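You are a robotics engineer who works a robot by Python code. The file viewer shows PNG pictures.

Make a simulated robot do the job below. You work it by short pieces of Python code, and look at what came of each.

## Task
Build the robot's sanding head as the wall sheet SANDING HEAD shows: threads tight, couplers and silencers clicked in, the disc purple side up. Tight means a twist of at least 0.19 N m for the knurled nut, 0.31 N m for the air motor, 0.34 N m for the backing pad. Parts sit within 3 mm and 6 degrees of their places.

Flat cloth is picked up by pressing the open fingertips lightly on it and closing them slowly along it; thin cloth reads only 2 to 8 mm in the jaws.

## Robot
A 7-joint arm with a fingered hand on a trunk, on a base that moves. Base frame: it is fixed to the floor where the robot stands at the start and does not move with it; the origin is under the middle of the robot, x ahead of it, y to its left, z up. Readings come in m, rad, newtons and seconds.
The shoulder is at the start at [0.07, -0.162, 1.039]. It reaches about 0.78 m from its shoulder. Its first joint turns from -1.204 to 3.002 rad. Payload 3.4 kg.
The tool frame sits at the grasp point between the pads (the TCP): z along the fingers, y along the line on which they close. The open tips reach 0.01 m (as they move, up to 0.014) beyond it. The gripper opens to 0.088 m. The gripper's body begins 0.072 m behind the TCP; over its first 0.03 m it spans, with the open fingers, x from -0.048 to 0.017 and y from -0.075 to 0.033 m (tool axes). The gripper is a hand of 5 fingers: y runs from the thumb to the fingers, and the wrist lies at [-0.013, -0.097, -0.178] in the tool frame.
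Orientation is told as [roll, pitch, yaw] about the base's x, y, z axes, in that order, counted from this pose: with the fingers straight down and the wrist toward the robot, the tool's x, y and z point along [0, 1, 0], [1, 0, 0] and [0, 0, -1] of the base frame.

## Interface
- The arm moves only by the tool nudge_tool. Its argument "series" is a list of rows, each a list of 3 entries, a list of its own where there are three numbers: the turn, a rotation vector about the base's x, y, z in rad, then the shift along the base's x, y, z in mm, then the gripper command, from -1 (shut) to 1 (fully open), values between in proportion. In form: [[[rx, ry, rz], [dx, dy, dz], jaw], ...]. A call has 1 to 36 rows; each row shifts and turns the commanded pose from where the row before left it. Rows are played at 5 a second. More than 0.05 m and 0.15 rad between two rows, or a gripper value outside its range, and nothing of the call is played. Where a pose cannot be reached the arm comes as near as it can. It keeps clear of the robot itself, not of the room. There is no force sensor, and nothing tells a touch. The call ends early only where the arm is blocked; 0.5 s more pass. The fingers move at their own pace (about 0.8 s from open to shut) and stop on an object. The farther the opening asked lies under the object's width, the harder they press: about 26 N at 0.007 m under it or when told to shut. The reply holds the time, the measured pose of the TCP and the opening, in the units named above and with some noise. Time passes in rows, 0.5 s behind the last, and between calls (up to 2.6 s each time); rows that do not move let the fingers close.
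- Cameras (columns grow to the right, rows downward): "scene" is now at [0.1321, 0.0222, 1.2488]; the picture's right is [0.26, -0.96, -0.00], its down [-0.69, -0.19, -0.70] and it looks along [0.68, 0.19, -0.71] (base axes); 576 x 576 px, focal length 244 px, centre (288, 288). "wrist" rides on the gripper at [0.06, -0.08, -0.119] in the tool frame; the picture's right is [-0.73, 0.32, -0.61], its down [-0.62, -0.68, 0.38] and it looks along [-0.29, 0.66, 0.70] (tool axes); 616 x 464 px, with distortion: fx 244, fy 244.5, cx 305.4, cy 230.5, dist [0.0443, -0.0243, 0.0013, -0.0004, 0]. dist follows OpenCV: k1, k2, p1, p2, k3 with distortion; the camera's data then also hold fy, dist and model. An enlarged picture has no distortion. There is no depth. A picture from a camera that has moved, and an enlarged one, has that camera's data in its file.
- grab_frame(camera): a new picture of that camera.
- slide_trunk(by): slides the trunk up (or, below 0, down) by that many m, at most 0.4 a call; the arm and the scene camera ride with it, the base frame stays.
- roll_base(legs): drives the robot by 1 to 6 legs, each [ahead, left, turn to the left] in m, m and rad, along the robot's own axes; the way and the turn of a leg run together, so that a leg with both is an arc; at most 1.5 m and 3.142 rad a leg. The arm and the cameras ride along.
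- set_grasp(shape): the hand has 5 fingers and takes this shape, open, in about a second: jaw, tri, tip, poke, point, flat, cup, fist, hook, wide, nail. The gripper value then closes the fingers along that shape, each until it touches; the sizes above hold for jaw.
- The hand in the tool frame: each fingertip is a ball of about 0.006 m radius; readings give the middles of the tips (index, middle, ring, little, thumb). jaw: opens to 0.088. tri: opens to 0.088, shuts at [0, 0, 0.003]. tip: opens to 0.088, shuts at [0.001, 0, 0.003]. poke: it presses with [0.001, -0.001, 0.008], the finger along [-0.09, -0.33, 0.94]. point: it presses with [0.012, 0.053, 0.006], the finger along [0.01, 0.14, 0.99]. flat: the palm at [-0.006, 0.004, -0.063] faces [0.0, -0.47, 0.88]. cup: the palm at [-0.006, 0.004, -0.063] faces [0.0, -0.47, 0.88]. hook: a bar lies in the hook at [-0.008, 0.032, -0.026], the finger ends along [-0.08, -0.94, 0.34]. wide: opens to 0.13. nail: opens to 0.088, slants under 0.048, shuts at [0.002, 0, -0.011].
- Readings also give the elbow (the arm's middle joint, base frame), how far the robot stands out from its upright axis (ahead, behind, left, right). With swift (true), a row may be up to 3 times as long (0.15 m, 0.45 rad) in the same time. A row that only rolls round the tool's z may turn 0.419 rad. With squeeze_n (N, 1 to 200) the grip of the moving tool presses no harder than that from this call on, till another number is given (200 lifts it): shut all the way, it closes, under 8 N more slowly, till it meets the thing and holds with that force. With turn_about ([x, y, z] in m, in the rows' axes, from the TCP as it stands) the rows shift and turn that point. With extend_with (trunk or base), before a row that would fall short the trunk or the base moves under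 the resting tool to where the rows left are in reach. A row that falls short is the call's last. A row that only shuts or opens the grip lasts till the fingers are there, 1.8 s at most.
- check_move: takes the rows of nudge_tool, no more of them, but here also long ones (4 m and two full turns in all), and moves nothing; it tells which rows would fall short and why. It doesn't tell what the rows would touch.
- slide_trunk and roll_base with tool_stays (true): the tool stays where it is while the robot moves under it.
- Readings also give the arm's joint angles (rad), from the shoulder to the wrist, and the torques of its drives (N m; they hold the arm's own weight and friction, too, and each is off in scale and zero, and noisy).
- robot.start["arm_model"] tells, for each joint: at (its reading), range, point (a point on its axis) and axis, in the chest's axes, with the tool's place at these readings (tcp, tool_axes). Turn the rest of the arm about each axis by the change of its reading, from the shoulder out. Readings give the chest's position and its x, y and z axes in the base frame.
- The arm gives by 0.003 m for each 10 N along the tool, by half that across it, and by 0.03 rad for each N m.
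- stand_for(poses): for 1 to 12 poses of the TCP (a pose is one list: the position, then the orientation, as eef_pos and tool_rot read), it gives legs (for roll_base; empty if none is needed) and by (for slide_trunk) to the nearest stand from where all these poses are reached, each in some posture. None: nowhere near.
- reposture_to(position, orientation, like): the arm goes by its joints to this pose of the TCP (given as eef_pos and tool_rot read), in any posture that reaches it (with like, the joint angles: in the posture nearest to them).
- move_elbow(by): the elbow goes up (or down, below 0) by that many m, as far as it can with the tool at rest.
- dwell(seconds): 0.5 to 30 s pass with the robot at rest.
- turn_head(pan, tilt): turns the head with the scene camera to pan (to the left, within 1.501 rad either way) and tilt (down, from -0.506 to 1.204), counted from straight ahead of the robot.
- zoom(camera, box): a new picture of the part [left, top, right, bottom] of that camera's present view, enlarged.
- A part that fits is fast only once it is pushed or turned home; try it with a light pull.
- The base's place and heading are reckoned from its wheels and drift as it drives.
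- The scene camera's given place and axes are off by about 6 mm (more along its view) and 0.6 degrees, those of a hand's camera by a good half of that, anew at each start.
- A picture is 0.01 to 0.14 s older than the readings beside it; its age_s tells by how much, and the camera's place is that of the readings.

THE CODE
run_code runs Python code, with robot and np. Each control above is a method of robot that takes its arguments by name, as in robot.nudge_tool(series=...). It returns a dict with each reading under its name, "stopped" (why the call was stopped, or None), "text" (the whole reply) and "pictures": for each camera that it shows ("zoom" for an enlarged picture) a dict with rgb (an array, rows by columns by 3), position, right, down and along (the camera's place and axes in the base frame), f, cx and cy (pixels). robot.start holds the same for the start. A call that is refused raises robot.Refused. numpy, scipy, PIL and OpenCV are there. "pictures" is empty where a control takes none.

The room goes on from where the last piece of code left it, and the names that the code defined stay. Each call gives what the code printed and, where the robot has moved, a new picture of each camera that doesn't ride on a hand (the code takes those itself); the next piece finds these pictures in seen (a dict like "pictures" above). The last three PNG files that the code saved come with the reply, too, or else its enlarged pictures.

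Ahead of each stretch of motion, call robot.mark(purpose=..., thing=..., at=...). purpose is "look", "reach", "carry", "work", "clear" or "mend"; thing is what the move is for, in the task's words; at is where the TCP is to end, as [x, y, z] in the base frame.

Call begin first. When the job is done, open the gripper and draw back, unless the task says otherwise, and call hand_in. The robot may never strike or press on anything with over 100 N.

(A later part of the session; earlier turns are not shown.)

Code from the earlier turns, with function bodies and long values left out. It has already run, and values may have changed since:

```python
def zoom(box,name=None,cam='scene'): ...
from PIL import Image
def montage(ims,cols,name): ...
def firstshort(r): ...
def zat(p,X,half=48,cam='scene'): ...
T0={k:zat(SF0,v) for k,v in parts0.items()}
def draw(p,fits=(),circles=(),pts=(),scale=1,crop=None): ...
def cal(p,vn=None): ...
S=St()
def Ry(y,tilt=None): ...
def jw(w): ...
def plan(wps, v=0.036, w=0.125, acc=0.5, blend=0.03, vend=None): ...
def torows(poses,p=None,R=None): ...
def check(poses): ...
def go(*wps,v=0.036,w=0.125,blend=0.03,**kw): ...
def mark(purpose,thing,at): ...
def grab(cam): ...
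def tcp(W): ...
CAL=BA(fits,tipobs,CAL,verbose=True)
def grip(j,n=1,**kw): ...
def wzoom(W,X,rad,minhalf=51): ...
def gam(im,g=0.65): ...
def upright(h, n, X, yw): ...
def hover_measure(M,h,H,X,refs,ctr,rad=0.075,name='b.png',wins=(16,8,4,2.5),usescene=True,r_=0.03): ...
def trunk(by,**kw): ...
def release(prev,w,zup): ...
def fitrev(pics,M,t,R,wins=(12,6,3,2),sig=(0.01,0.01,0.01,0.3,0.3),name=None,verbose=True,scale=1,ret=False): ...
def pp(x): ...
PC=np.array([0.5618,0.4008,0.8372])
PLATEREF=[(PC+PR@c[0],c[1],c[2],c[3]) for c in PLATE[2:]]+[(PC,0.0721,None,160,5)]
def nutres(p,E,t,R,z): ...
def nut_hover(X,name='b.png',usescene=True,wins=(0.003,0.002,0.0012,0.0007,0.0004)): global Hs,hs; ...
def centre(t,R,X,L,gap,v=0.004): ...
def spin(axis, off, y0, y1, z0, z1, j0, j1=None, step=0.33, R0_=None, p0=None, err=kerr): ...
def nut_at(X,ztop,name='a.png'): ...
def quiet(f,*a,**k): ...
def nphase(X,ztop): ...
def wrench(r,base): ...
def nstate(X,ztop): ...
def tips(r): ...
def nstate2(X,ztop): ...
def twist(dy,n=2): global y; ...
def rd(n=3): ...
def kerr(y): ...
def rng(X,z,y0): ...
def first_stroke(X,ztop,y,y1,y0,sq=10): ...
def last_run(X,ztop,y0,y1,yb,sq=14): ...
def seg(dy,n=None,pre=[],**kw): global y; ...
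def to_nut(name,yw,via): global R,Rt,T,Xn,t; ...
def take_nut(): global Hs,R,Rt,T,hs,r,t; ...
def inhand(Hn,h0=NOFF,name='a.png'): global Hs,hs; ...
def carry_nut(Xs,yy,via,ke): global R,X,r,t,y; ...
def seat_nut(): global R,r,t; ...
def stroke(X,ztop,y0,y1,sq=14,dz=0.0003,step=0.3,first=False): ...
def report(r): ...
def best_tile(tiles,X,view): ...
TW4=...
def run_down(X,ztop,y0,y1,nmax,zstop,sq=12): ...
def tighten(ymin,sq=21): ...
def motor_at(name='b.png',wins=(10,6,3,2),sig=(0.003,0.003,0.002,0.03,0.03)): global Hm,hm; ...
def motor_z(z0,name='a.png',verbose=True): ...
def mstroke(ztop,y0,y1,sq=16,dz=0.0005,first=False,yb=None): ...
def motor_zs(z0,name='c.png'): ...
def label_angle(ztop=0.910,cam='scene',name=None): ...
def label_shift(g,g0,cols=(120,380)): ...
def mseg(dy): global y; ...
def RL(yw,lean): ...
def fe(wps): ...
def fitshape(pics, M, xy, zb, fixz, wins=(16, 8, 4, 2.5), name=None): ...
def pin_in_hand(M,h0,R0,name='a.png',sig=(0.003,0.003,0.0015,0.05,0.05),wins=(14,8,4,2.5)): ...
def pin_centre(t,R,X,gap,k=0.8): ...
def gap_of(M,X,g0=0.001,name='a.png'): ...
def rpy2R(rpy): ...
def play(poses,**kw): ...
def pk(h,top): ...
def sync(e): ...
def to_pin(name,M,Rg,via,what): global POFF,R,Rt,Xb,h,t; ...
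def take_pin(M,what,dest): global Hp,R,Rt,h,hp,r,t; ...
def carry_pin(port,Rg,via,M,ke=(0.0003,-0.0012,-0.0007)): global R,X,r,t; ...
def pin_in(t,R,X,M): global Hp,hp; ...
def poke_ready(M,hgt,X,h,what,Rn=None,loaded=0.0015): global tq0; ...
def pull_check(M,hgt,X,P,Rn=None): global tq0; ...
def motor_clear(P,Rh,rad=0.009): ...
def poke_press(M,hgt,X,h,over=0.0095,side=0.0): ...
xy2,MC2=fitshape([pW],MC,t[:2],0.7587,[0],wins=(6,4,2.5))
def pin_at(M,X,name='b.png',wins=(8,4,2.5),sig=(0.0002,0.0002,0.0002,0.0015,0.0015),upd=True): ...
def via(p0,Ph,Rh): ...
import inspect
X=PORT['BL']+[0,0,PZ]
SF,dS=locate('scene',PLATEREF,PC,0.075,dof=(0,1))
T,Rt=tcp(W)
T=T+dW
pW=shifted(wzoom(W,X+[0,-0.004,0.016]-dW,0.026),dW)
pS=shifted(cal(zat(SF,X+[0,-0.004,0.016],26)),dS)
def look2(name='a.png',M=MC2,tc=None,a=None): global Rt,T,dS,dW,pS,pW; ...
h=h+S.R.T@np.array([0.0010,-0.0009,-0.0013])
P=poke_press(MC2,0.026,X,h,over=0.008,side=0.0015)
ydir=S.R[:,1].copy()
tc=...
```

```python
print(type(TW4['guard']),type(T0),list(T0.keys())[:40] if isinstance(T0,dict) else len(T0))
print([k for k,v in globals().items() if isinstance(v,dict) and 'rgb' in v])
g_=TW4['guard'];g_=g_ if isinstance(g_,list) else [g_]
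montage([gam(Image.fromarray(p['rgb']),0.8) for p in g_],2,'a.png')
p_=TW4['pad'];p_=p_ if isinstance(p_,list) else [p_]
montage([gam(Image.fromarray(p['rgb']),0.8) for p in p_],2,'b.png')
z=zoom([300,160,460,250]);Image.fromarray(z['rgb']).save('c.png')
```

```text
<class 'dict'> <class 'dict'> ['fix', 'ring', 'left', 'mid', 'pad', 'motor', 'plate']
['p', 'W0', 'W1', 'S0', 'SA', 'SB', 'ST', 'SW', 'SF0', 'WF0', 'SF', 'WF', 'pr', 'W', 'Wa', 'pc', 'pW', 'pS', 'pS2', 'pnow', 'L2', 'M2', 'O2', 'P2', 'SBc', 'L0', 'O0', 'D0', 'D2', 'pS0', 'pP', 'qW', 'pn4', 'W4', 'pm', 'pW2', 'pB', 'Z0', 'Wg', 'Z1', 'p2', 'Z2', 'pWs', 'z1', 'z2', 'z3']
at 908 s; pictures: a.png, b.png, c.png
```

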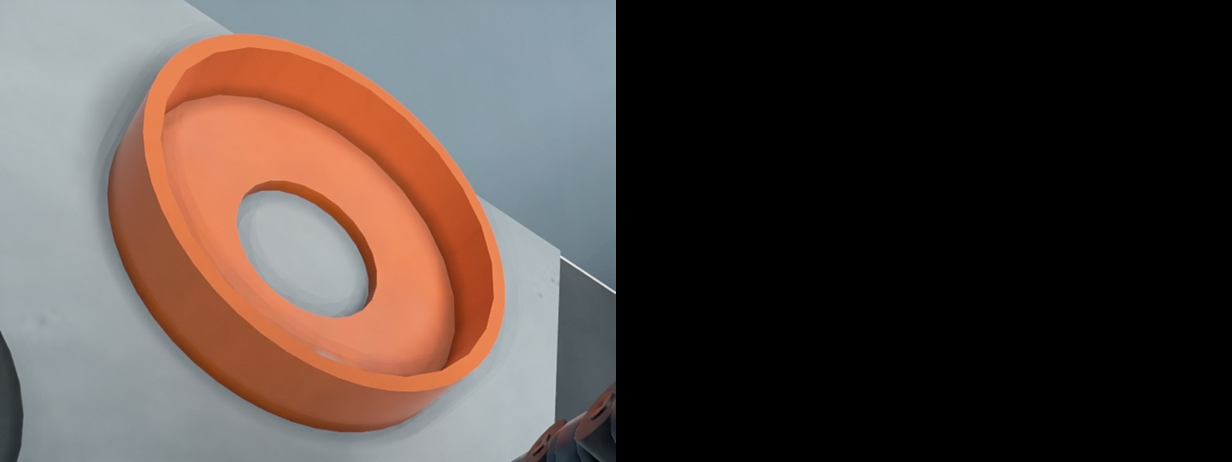

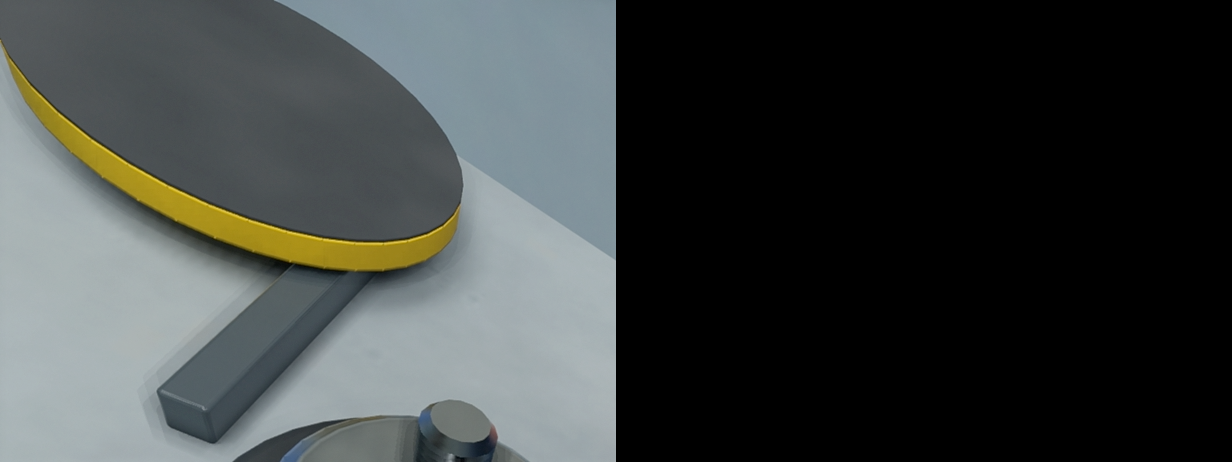

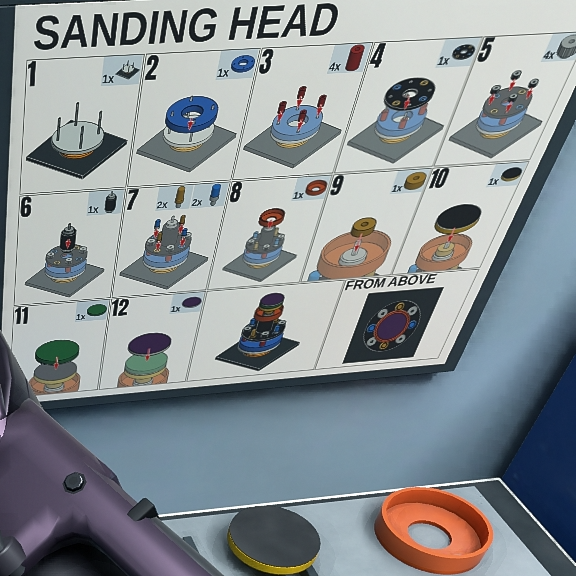

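```python
def sb(u,v,hw): 
    U=300+u*160/576;V=160+v*160/576-35+0;return U,V
z=zoom([300,125,460,285])
tiles=[]
for (u,v,hw) in [(262,238,55),(355,232,55),(455,222,55),(60,345,55),(150,340,55),(262,330,55)]:
    U=300+u*160/576;V=125+v*160/576;k=hw*160/576
    tiles.append(Image.fromarray(zoom([U-k,V-k,U+k,V+k])['rgb']))
montage(tiles,3,'a.png')
SF=grab('scene');GX=np.array([0.802,-0.184,0.77]);pG=cal(zat(SF,GX,24));pPad=cal(zat(SF,CAL['pad'],24))
montage([gam(Image.fromarray(pG['rgb']),0.8),gam(Image.fromarray(pPad['rgb']),0.8)],2,'b.png')
```

```text
Traceback (most recent call last):
  File "code247", line 9, in <module>
    SF=grab('scene');GX=np.array([0.802,-0.184,0.77]);pG=cal(zat(SF,GX,24));pPad=cal(zat(SF,CAL['pad'],24))
                                                                                     ~~~^^^^^^^^^^^^^^^^^^
  File "code10", line 4, in zat
    u,v=proj(p,X)[0]
        ~~~~^^^^^
  File "code4", line 12, in proj
    X=np.atleast_2d(X)-np.array(p['position']); z=X@p['along']; x=X@p['right']/z; y=X@p['down']/z
      ~~~~~~~~~~~~~~~~^~~~~~~~~~~~~~~~~~~~~~~~
ValueError: operands could not be broadcast together with shapes (1,4) (3,)
at 908 s; pictures: a.png
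```

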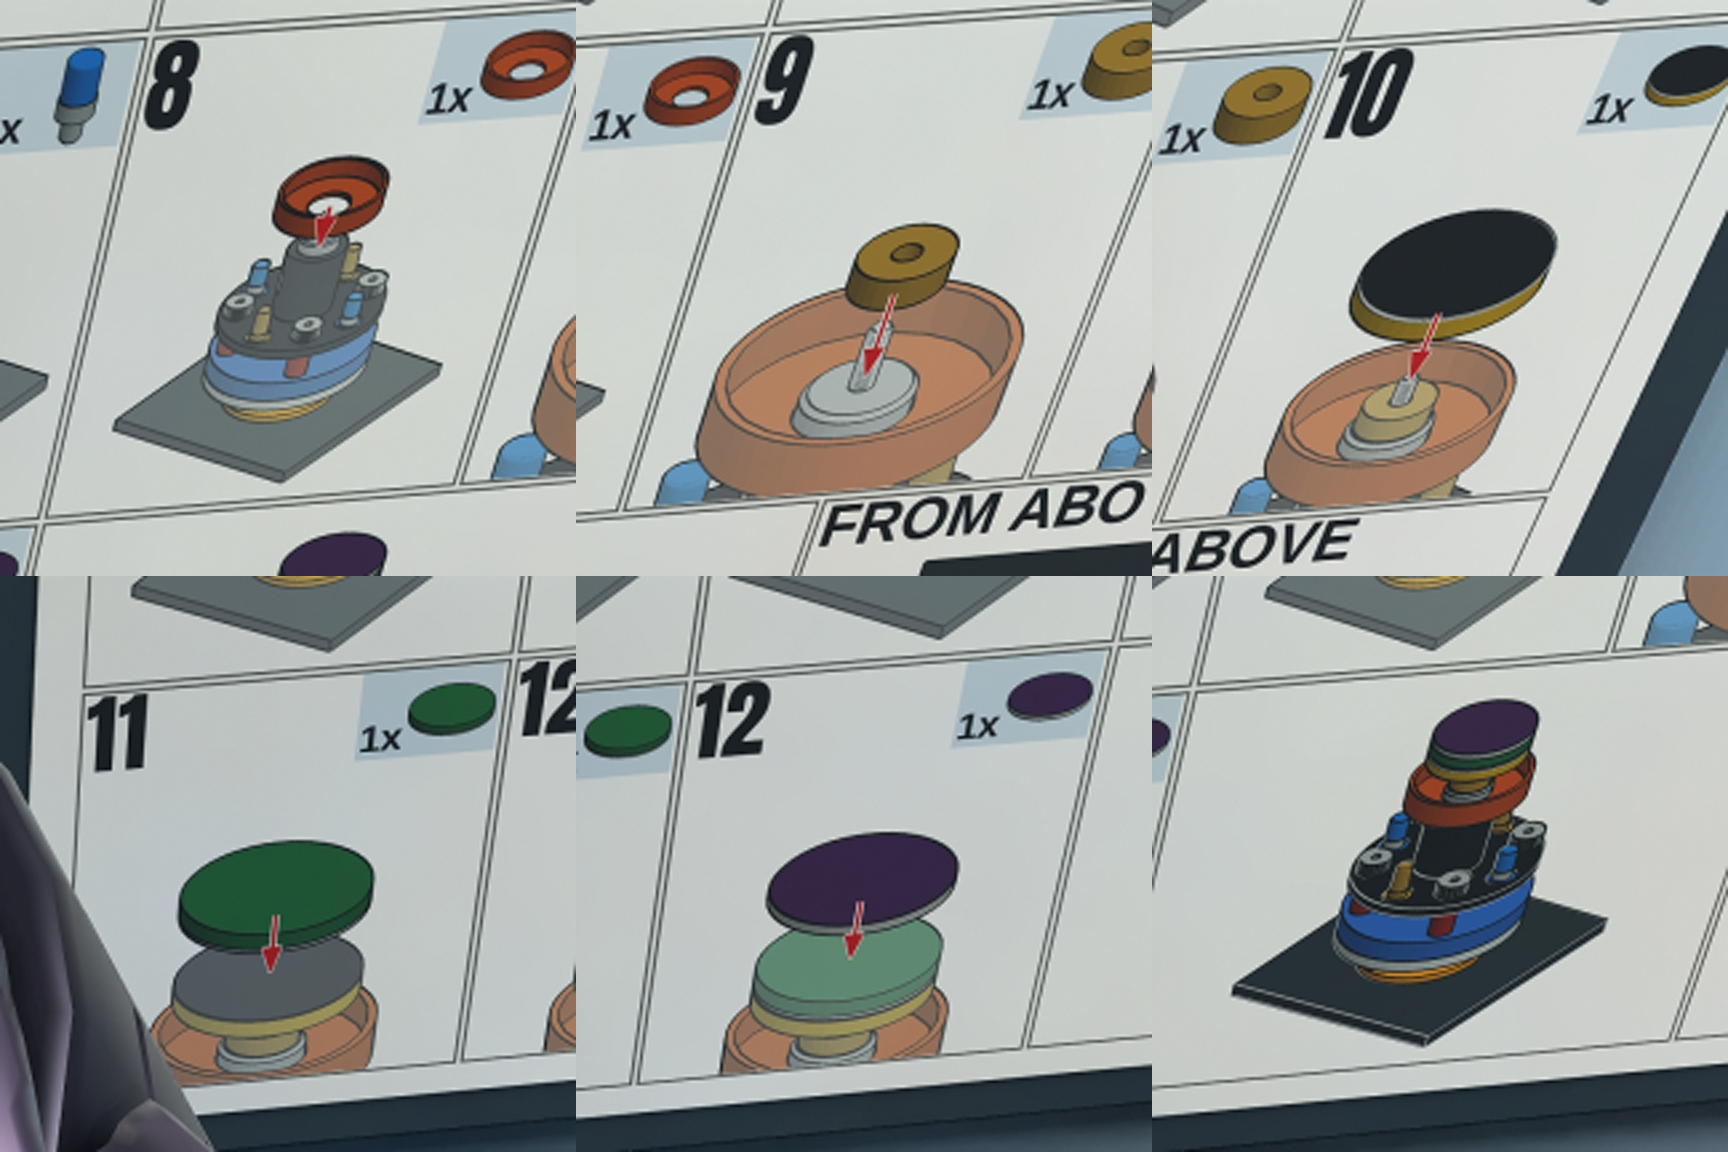

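```python
print(CAL['pad'],CAL['washer'])
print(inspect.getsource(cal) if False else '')
pGw=TW4['guard'];print(pGw['position'],pG['position'])
MG=[('c',0.020,0.047,None,'all'),('c',0.020,0.043,None,'all'),('c',0.0,0.047,None,'near'),('c',0.004,0.0195,None,'all')]
GX=np.array([0.802,-0.184,0.7587])
montage([gam(draw(p,circles=[(GX+[0,0,m[1]],m[2],[0,0,1]) for m in MG],scale=1.3),0.8) for p in (pGw,pG)],2,'a.png')
```

```text
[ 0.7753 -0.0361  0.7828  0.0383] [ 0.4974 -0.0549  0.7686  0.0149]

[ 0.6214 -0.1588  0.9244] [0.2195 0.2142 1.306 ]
at 908 s; pictures: a.png
```

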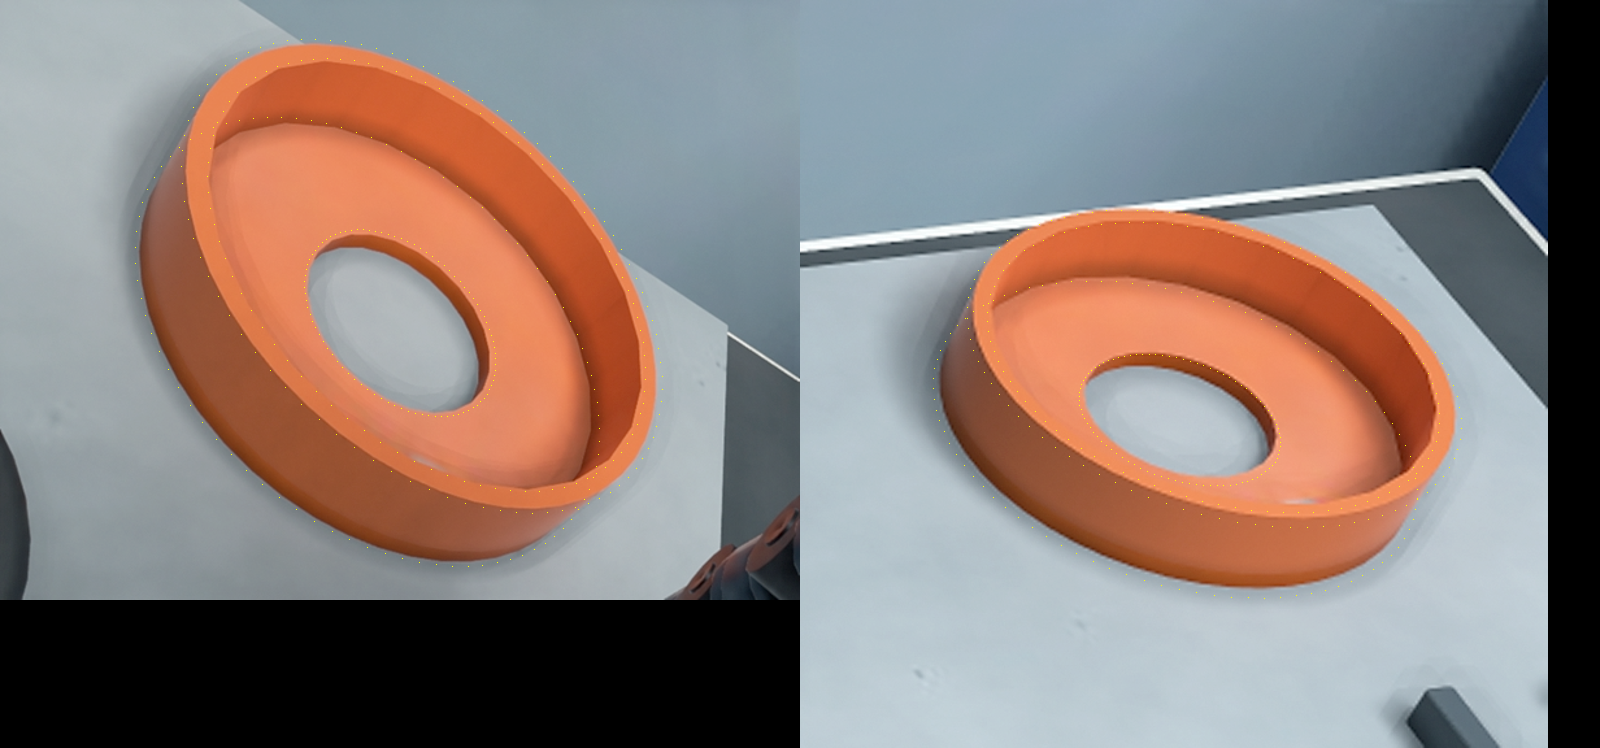

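```python
MG0=[('c',0.020,0.046,None,'all'),('c',0.020,0.042,None,'all'),('c',0.0,0.046,None,'near'),('c',0.004,0.019,None,'all'),('c',0.0,0.019,None,'far'),('c',0.004,0.042,None,'far')]
xy,MG=fitshape([pGw,pG],MG0,GX[:2],0.7587,[2,4],wins=(8,5,3,2.5),name='a.png')
```

```text
rms 0.31 [array([ 0.8016, -0.1837]), array([ 0.8037, -0.1846])]
[['c', 0.01996, 0.04596, None, 'all'], ['c', 0.01995, 0.04225, None, 'all'], ['c', 0.0, 0.04596, None, 'near'], ['c', 0.00393, 0.01856, None, 'all'], ['c', 0.0, 0.01859, None, 'far'], ['c', 0.00393, 0.04228, None, 'far']]
at 908 s; pictures: a.png
```

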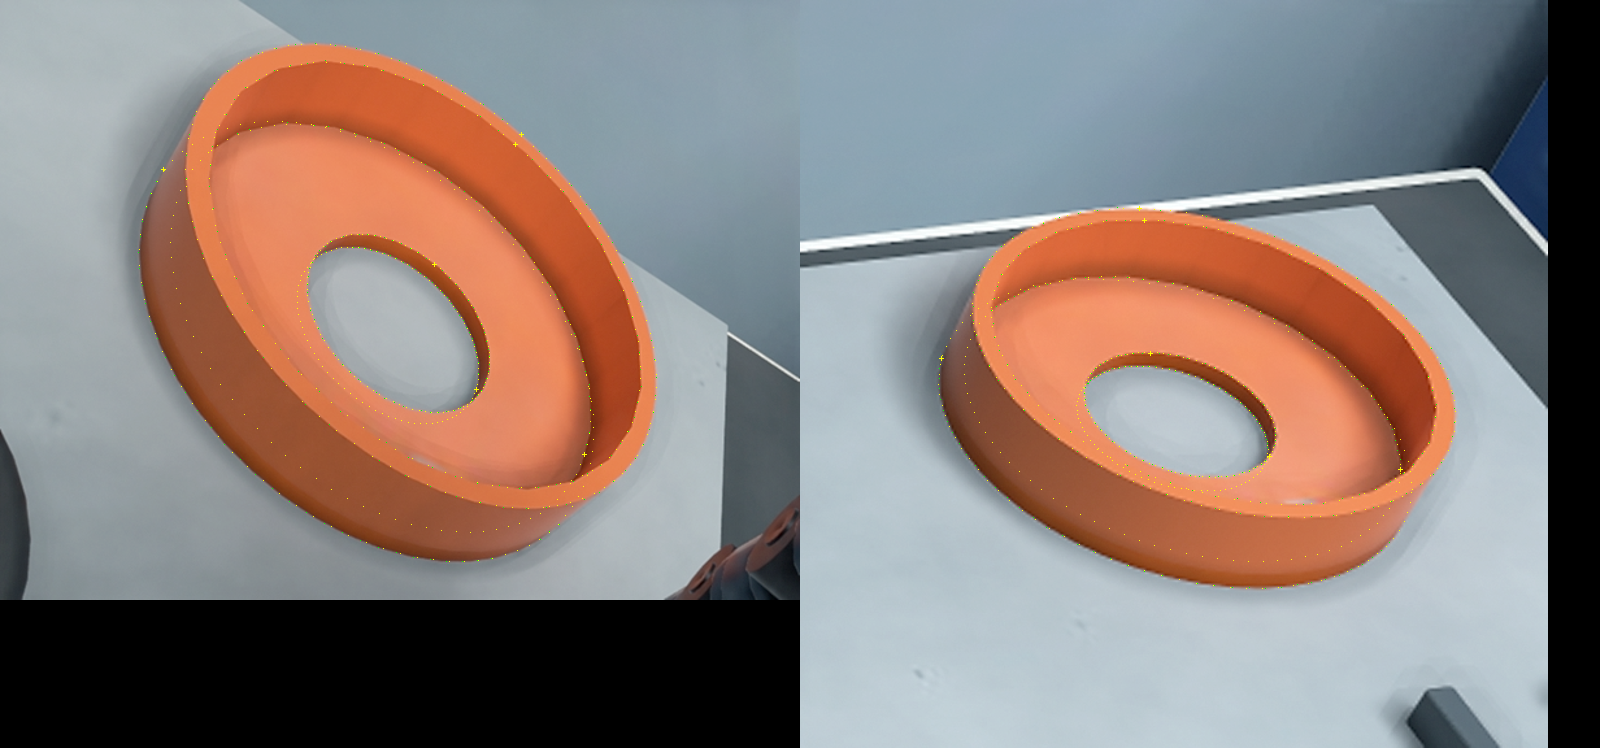

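```python
GX=np.array([0.802,-0.184,0.7587]);GOFF=np.array([-0.003,0.0,0.0])
pre=[(S.p+[0,0.008,0.05],),([0.565,0.46,0.975],RL(0.25,15)),([0.60,0.28,0.985],Ry(0.1))]
for dz in (0.0,0.03,0.06,0.09):
    o=[]
    for yw in (-1.1,-0.9,-0.7,-0.5,-0.3,-0.1):
        G=GX+[0,0,0.010+dz]-Ry(yw)@GOFF
        o.append((yw,fe(pre+[(G+[-0.02,0.03,0.07],Ry(yw)),(G,)])))
    print(dz,o)
```

```text
0.0 [(-1.1, ' the arm is stretched'), (-0.9, ' the arm is stretched'), (-0.7, ' the arm is stretched'), (-0.5, ' the arm is stretched'), (-0.3, ' joint 7 at its end (1 i'), (-0.1, ' joint 7 at its end (1 i')]
0.03 [(-1.1, ' the arm is stretched'), (-0.9, ' the arm is stretched'), (-0.7, ' the arm is stretched'), (-0.5, ' the arm is stretched'), (-0.3, ' joint 7 at its end (1 i'), (-0.1, ' joint 7 at its end (1 i')]
0.06 [(-1.1, ' the arm is stretched'), (-0.9, ' the arm is stretched'), (-0.7, ' the arm is stretched'), (-0.5, 'ok'), (-0.3, ' joint 7 at its end (1 i'), (-0.1, ' joint 7 at its end (1 i')]
0.09 [(-1.1, ' the arm is stretched'), (-0.9, ' the arm is stretched'), (-0.7, 'ok'), (-0.5, 'ok'), (-0.3, 'ok'), (-0.1, ' joint 7 at its end (1 i')]
at 908 s; pictures: scene
```

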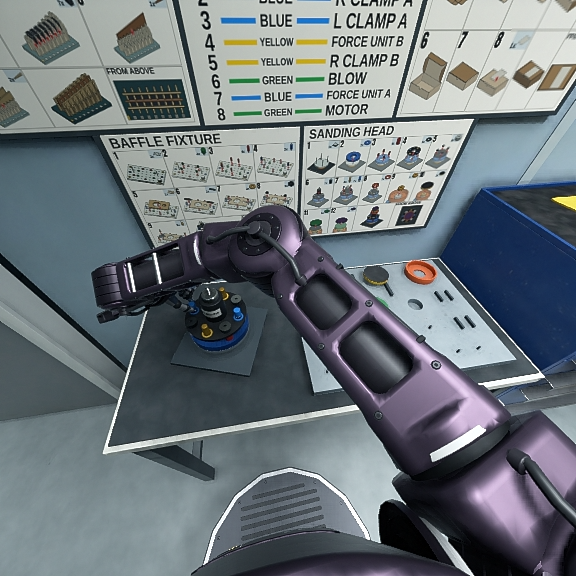

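```python
def yawrange(pre,P,y0,step=0.1,n=22):
    base=plan(pre+[(P,Ry(y0))],v=0.12,w=0.4);out=[]
    for s in(-1,1):
        poses=base+[(np.array(P),Ry(y0+s*step*(i+1)),-1) for i in range(min(n,36-len(base)))]
        q=robot.check_move(series=torows(poses));k=firstshort(q)
        out.append(None if k is None else (round(y0+s*step*(k-len(base)-1),2),q['would fall short'].split('(row')[1].split(':')[1].split(';')[0][:22]))
    return out
pre=[([0.565,0.46,0.975],RL(0.25,15))]
for z in (0.90,0.94,0.98,1.02,1.06):print(z,yawrange(pre,np.r_[PC[:2],z],0.2))
pre=[([0.565,0.46,0.975],RL(0.25,15)),([0.60,0.28,0.985],Ry(0.1))]
for nm,y0 in (('pad',-0.2),('green',0.0),('purple',0.0),('washer',0.1)):
    for dz in (0,0.04,0.08):print(nm,dz,yawrange(pre,np.r_[CAL[nm][:2],CAL[nm][2]-0.003+dz],y0))
```

```text
0.9 [(-0.9, ' the arm would meet th'), (1.4, ' joint 7 at its end (1')]
0.94 [(-0.8, ' the arm would meet th'), (1.4, ' joint 7 at its end (1')]
0.98 [(-0.7, ' the arm would meet th'), (1.3, ' joint 7 at its end (1')]
1.02 [(-0.7, ' the arm would meet th'), (1.3, ' joint 7 at its end (1')]
1.06 [(-0.6, ' the arm would meet th'), (1.3, ' joint 7 at its end (1')]
pad 0 [(-1.3, ' the arm is stretched'), (0.2, ' joint 7 at its end (1')]
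pad 0.04 [(-1.4, ' the arm is stretched'), (0.2, ' joint 7 at its end (1')]
pad 0.08 [(-1.5, ' joint 6 at its end (1'), (0.2, ' joint 7 at its end (1')]
green 0 [(-2.0, ' joint 3, 6 at its end'), (0.6, ' joint 7 at its end (1')]
green 0.04 [(-1.9, ' joint 3, 6 at its end'), (0.6, ' joint 7 at its end (1')]
green 0.08 [(-1.6, ' joint 3, 6 at its end'), (0.6, ' joint 7 at its end (1')]
purple 0 [None, (1.0, ' joint 3, 7 at its end')]
purple 0.04 [(-2.0, ' joint 3, 6 at its end'), (1.0, ' joint 7 at its end (1')]
purple 0.08 [(-1.8, ' joint 3, 6 at its end'), (0.9, ' joint 3, 7 at its end')]
washer 0 [(-0.8, ' joint 3, 6 at its end'), None]
washer 0.04 [(-0.6, ' joint 3, 6 at its end'), (0.6, ' joint 7 at its end (1')]
washer 0.08 [None, (2.2, ' joint 2, 5 at its end')]
at 908 s; pictures: scene
```

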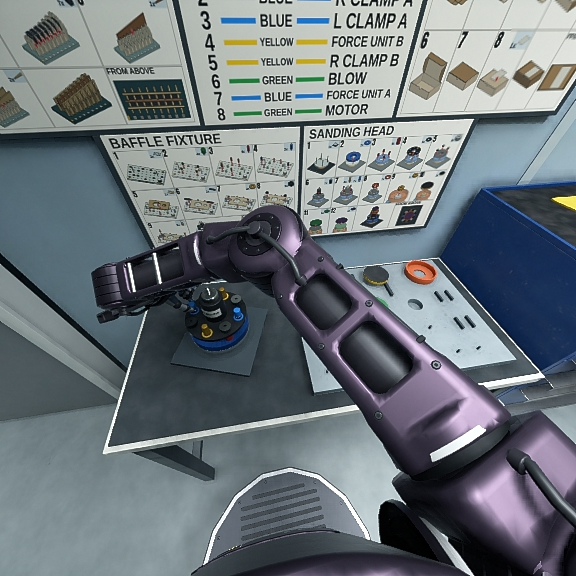

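```python
release('coupler',0.028,0.975)
GY=-0.5;G=GX+[0,0,0.013]-Ry(GY)@GOFF
mark('reach','guard',G)
wps=[(S.p+[0,0.008,0.05],None,jw(0.035)),([0.565,0.46,0.978],RL(0.25,15),jw(0.06)),([0.60,0.28,0.985],Ry(0.1),1),(G+[-0.03,0.06,0.15],Ry(GY+0.05)),(G+[0,0,0.125],Ry(GY))]
pl=plan(wps,v=0.04,blend=0.03);print(len(pl),check(pl),[int(motor_clear(p_,R_).min()) for p_,R_,_ in pl])
r=play(pl)
r=robot.set_grasp(shape='wide');S.j=1;S.last=r;print(np.round(np.array(r['fingertips'])*1000,1).tolist())
r=trunk(-0.08)
```

```text
23 None [27, 47, 68, 85, 80, 85, 103, 131, 161, 188, 216, 247, 279, 313, 348, 384, 420, 456, 493, 529, 555, 571, 577]
t 915.0 pos [ 0.8035 -0.1833  0.8969] rot [0.001, -0.003, -0.502] w 0.0811 | err mm [ 0.1 -1.9  0.2] mrad [-1. -3. -2.] stopped None
   q [1.641, 0.846, -1.974, 0.552, -1.573, 0.846, -2.588] tq [8.98, -1.63, 3.44, -1.74, -0.23, -0.51, -0.02] chest z 1.0973
[[5.2, 69.4, -11.1], [-8.7, 65.8, -8.4], [-24.5, 65.8, -11.5], [-39.2, 58.5, -24.2], [0.2, -71.7, -11.9]]
t 917.7 pos [ 0.8047 -0.1827  0.8161] rot [0.001, -0.002, -0.502] w 0.1298 | err mm [ 1.3 -1.3 -0.6] mrad [-0. -2. -2.] stopped None
   q [1.651, 0.838, -2.019, 0.539, -1.527, 0.836, -2.599] tq [9.62, -1.59, 2.34, -1.86, -0.22, -0.47, -0.15] chest z 1.018
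at 918 s; pictures: scene
```

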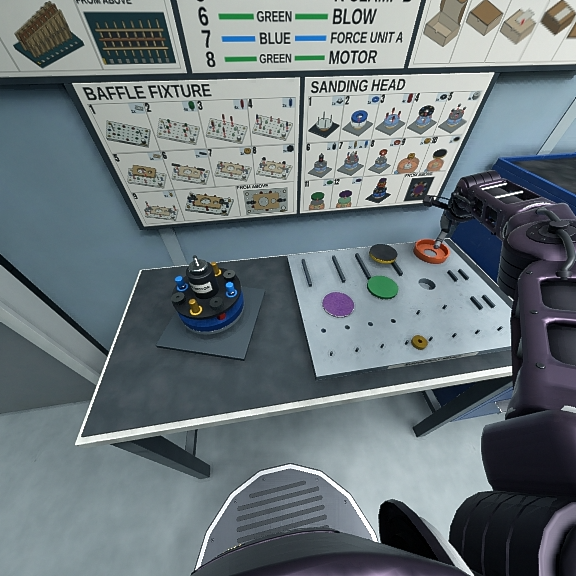

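```python
def part_in_hand(M,t0,R0_,rad,name='a.png',sig=(0.003,0.003,0.001,0.01,0.01),wins=(14,8,4,2.5),zc=0.008):
    W=grab('wrist');T,Rt=tcp(W);pW=wzoom(W,t0+zc*R0_[:,2],rad)
    t,R=fitrev([pW],M,t0,R0_,wins=wins,sig=sig,name=name,scale=1.3);h=Rt.T@(t-T);print('in hand',np.round(h*1000,1),'tips',np.round(np.array(S.last['fingertips'])[[0,1,2,4]]*1000,1).tolist(),S.last['width']);return t,R,h,Rt
t,R,h,Rt=part_in_hand(MG,GX,np.eye(3),0.055)
SF=grab('scene');T3={}
for nm in ('pad','green','purple','washer'):T3[nm]=cal(zat(SF,CAL[nm][:3],22 if nm!='washer' else 14))
T3['fix']=cal(zat(SF,PC+[0,0,0.02],52));S3=SF
montage([gam(Image.fromarray(T3[k]['rgb']),0.8) for k in T3],3,'b.png')
W=grab('wrist');Image.fromarray(W['rgb']).save('c.png')
```

```text
fit t [ 0.8021 -0.1839  0.7586] axis deg [-0.03 -0.14 57.3 ] rms 0.29 n 270 / 273
in hand [-1.6 -0.8 57.7] tips [[4.6, 71.3, -13.2], [-9.5, 71.3, -10.6], [-24.2, 71.2, -15.5], [0.1, -70.6, -12.4]] 0.1298
at 918 s; pictures: a.png, b.png, c.png
```

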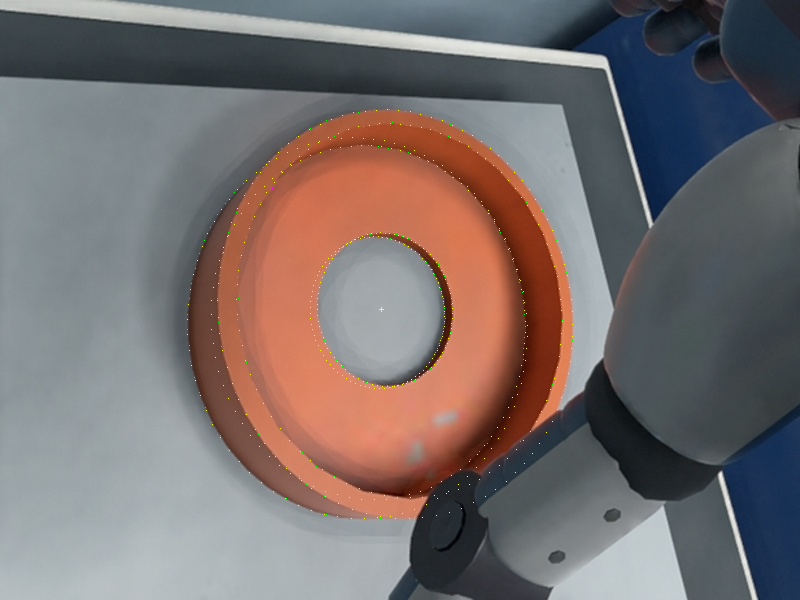

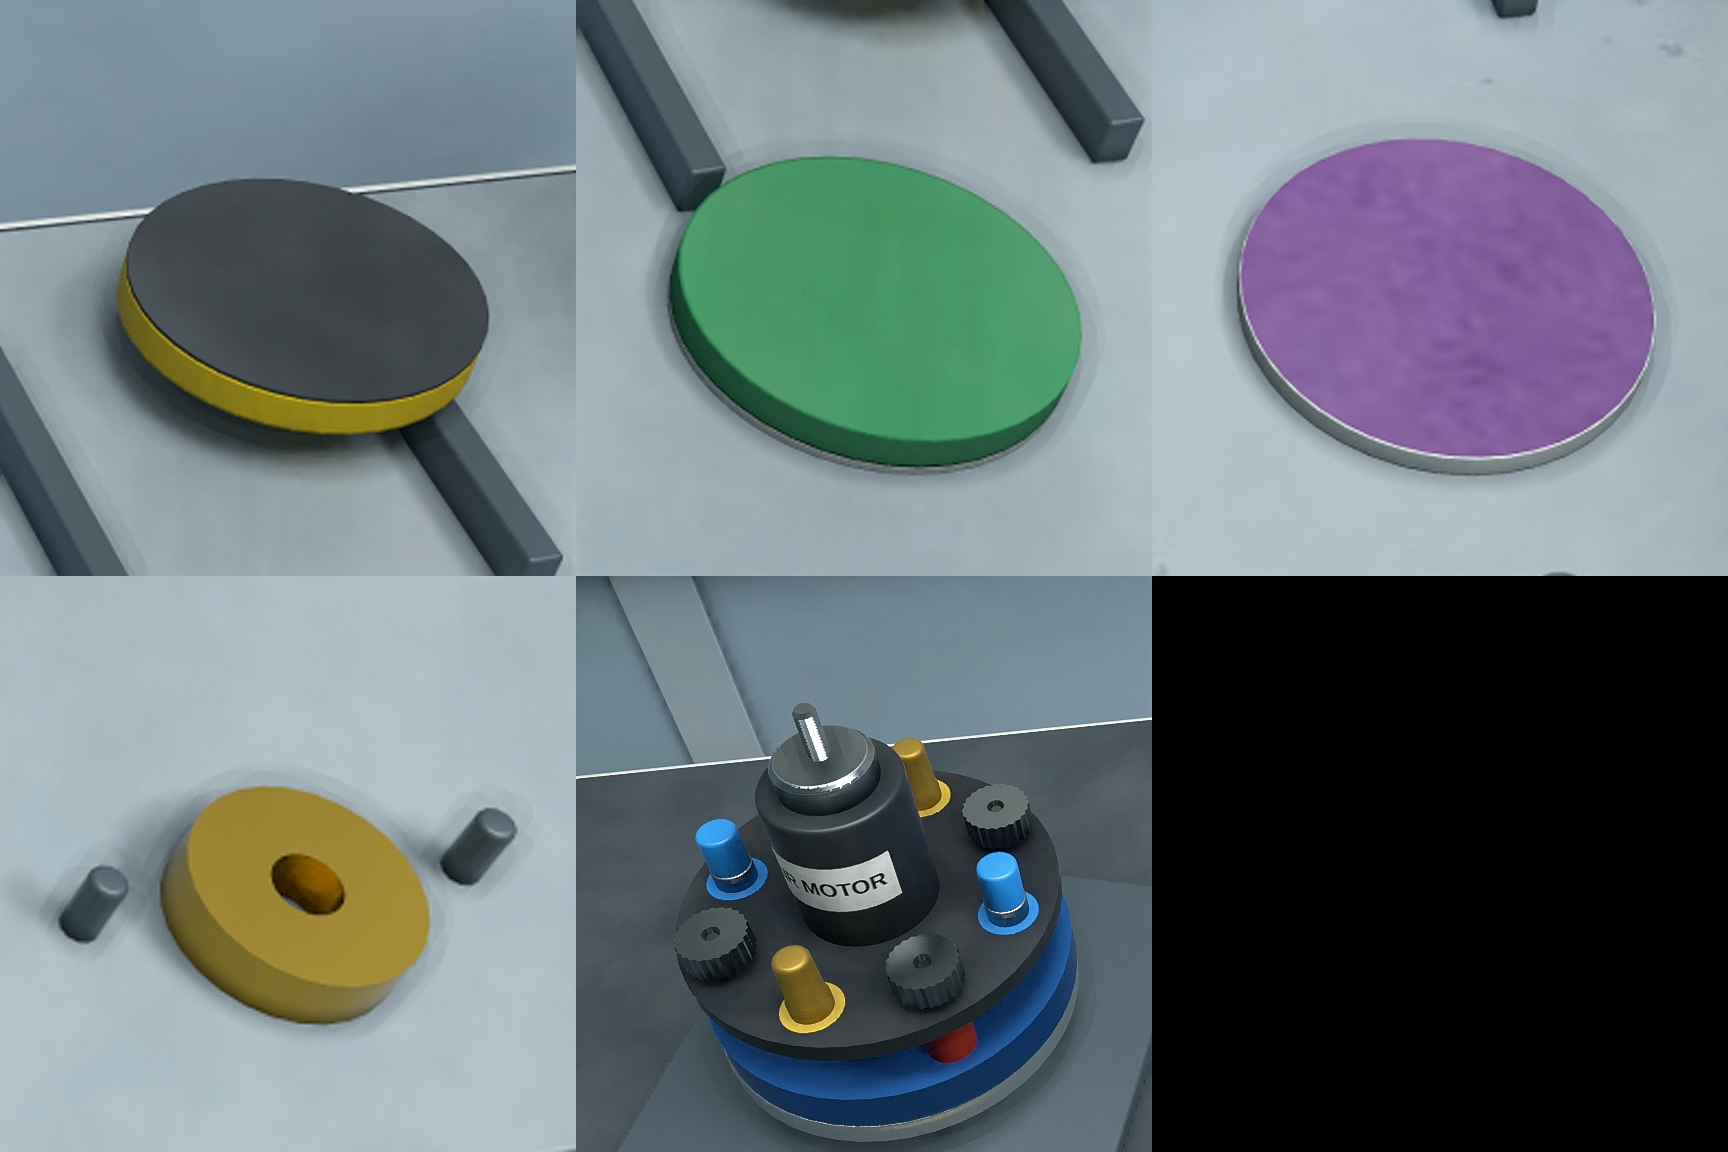

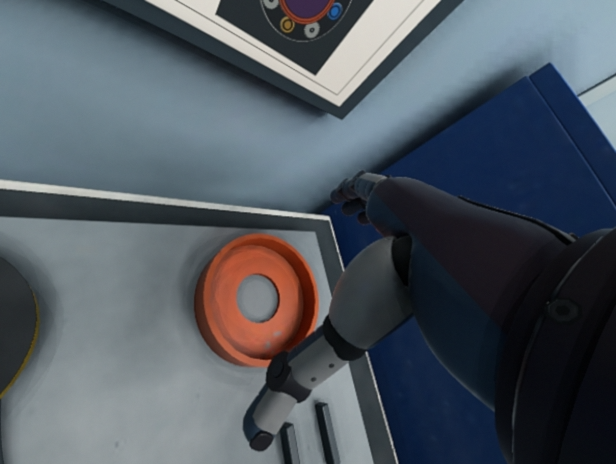

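```python
P=S.p+Rt@(h-np.array([-0.003,0.0,0.0125]))
r=go((P+[0,0,0.012],None,0.75),(P,None,0.65),v=0.014,blend=0.004)
t,R,h,Rt=part_in_hand(MG,t,np.eye(3),0.062)
```

```text
t 919.4 pos [ 0.8043 -0.1796  0.7707] rot [0.001, -0.003, -0.502] w 0.1079 | err mm [ 0.7  0.2 -0.8] mrad [-1. -3. -2.] stopped None
   q [1.527, 0.803, -1.986, 0.469, -1.501, 0.754, -2.609] tq [9.67, 0.15, 2.65, -1.99, -0.32, -0.41, 0.01] chest z 1.0177
  fit t [ 0.8032 -0.1831  0.7582] axis deg [-0.09 -0.17 57.3 ] rms 0.27 n 220 / 223
in hand [-3.2  0.4 11.5] tips [[5.4, 58.3, -3.1], [-9.0, 58.9, -3.4], [-22.9, 60.6, -5.9], [-0.6, -59.9, -3.8]] 0.1079
at 919 s; pictures: scene, a.png
```

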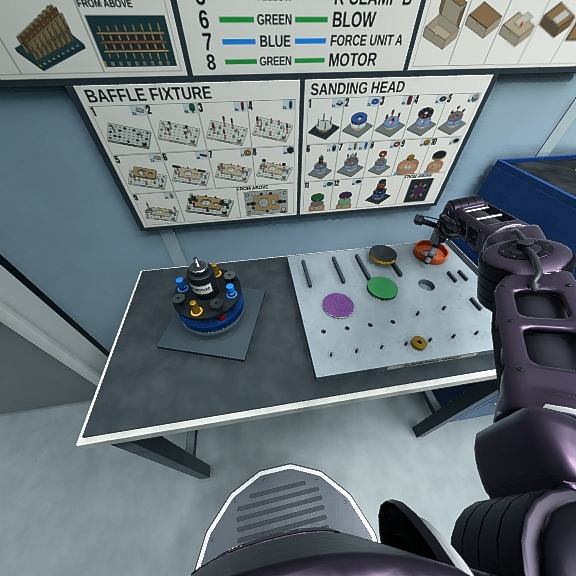

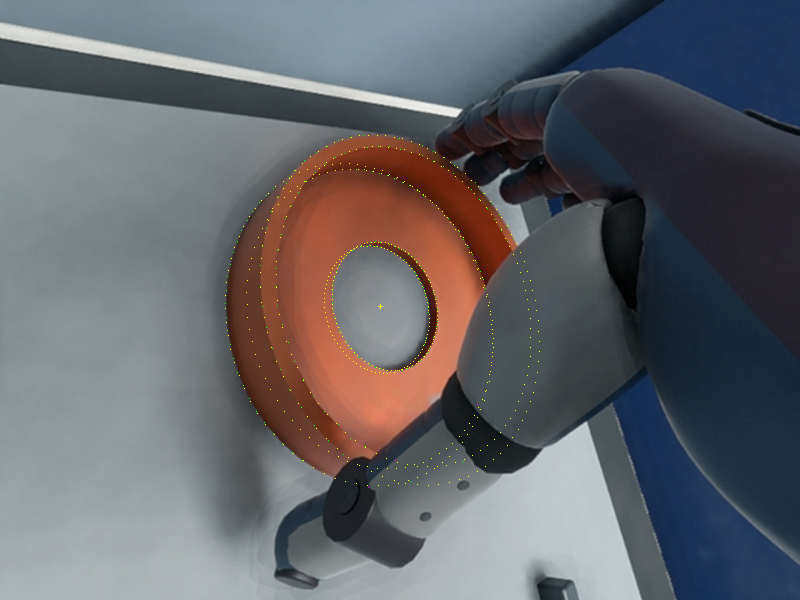

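```python
r=grip(-1,squeeze_n=10);print(np.round(np.array(r['fingertips'])*1000,1).tolist())
t,R,h,Rt=part_in_hand(MG,t,np.eye(3),0.062,sig=(0.003,0.003,0.002,0.05,0.05))
```

```text
t 920.8 pos [ 0.8029 -0.1806  0.771 ] rot [0.001, -0.003, -0.502] w 0.0885 | err mm [-0.7 -0.8 -0.5] mrad [-1. -3. -2.] stopped None
   q [1.529, 0.803, -1.986, 0.471, -1.501, 0.756, -2.609] tq [8.81, 0.55, 2.46, -2.04, -0.2, -0.27, -0.13] chest z 1.0184
[[5.4, 49.4, 3.2], [-8.3, 48.4, 3.3], [-22.9, 45.0, -0.1], [-35.8, 44.4, -14.0], [-0.2, -53.0, -0.5]]
  fit t [ 0.7999 -0.1825  0.759 ] axis deg [ 0.01 -0.04 57.3 ] rms 0.29 n 225 / 228
in hand [-3.5 -1.7 12.6] tips [[5.4, 49.4, 3.2], [-8.3, 48.4, 3.3], [-22.9, 45.0, -0.1], [-0.2, -53.0, -0.5]] 0.0885
at 921 s; pictures: scene, a.png
```

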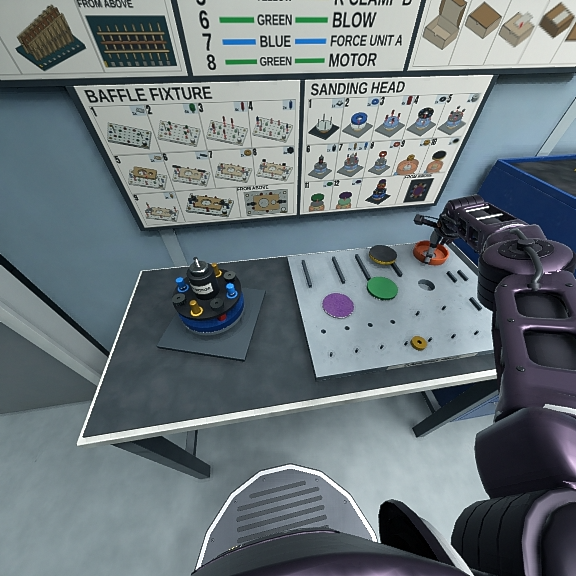

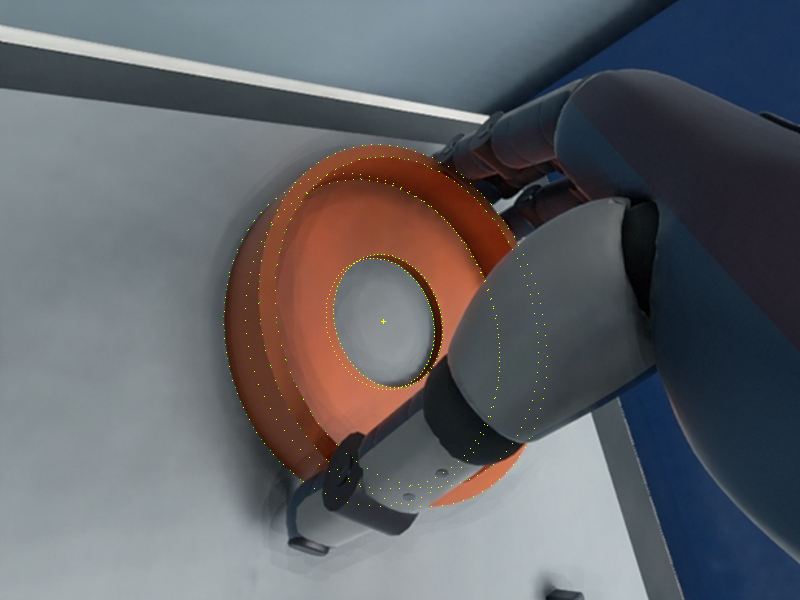

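```python
mark('carry','guard',np.r_[PC[:2],0.911])
r=go((S.p+[0,0,0.03],),v=0.009)
t,R,h,Rt=part_in_hand(MG,t+[0,0,0.03],R,0.062,sig=(0.003,0.003,0.003,0.1,0.1));hp,Hp=h,Rt.T@R
```

```text
t 922.3 pos [ 0.8031 -0.1809  0.8003] rot [0.001, -0.003, -0.502] w 0.0884 | err mm [-0.5 -1.1 -1.2] mrad [-1. -3. -2.] stopped None
   q [1.613, 0.838, -2.005, 0.545, -1.543, 0.808, -2.578] tq [9.9, -0.53, 3.05, -1.83, -0.32, -0.36, 0.06] chest z 1.0188
  fit t [ 0.8012 -0.1833  0.7871] axis deg [-0.61  0.25 57.29] rms 0.37 n 228 / 231
in hand [-3.2 -1.  13.6] tips [[6.6, 49.9, 1.5], [-10.4, 48.1, 3.5], [-23.3, 44.5, -0.5], [-0.5, -52.4, 1.0]] 0.0884
at 922 s; pictures: scene, a.png
```

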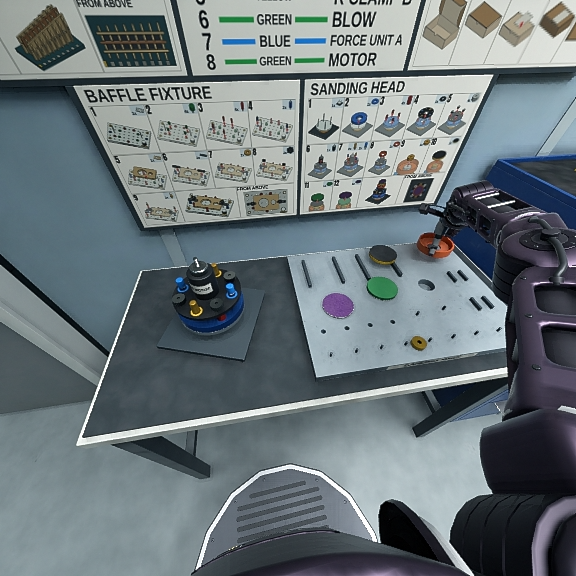

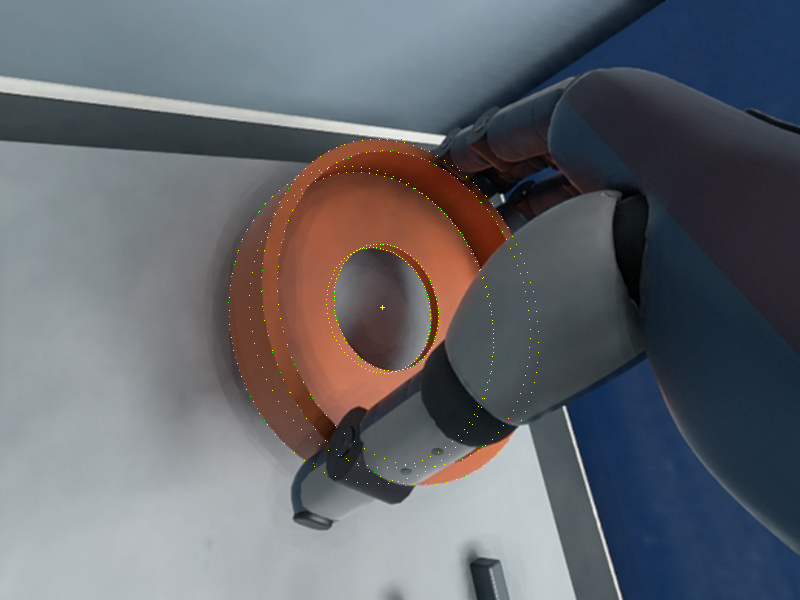

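```python
r=quiet(trunk,0.08)
XG=np.r_[PC[:2],0.8985]
Ph,Rh=upright(hp,Hp[:,2],np.r_[PC[:2],0.9385],0.45);Ph=Ph-np.array([0.0005,-0.001,-0.001])
wps=[(S.p+[-0.03,0.04,0.04],),([0.66,0.15,0.975],Ry(0.0)),(Ph+[0.01,-0.05,0.02],Ry(0.4)),(Ph+[0,0,0.012],Rh),(Ph,)]
pl=plan(wps,v=0.03,blend=0.025);print(len(pl),check(pl));print([(round(float(np.linalg.norm((p_+R_@hp)[:2]-PC[:2])),3),round(float((p_+R_@hp)[2]),3)) for p_,R_,_ in pl[-10:]])
r=play(pl)
t,R,h,H=hover_measure(MG,hp,Hp,np.r_[PC[:2],0.91],PLATEREF,PC,r_=0.06)
print((t-XG)*1000,h*1000)
```

```text
25 None
[(0.204, 0.961), (0.174, 0.961), (0.145, 0.96), (0.115, 0.96), (0.085, 0.96), (0.056, 0.959), (0.027, 0.956), (0.005, 0.952), (0.001, 0.944), (0.001, 0.94)]
t 930.0 pos [0.5635 0.4038 0.9527] rot [0.008, 0.006, 0.445] w 0.0877 | err mm [ 2.6 -1.3 -0.4] mrad [ 7.  2. -5.] stopped None
   q [1.934, 0.197, -1.901, 1.735, -1.916, 1.121, -1.667] tq [9.42, 1.7, 6.04, -2.0, -0.56, -0.12, -0.04] chest z 1.0968
  cam shifts mm: wrist [-0.5  0.  -0.1] scene [-0.7  0.2 -0. ]  true-cmd [ 0.5 -1.1 -0.2]
  fit t [0.561  0.4002 0.9388] axis deg [ 0.13  0.95 57.29] rms 0.32 n 228 / 231
  fit t [0.5613 0.4001 0.9384] axis deg [-0.11  0.89 57.29] rms 0.42 n 474 / 479
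[-0.4964 -0.7456 39.9104] [-3.6812 -1.6596 14.4169]
at 930 s; pictures: scene, b.png
```

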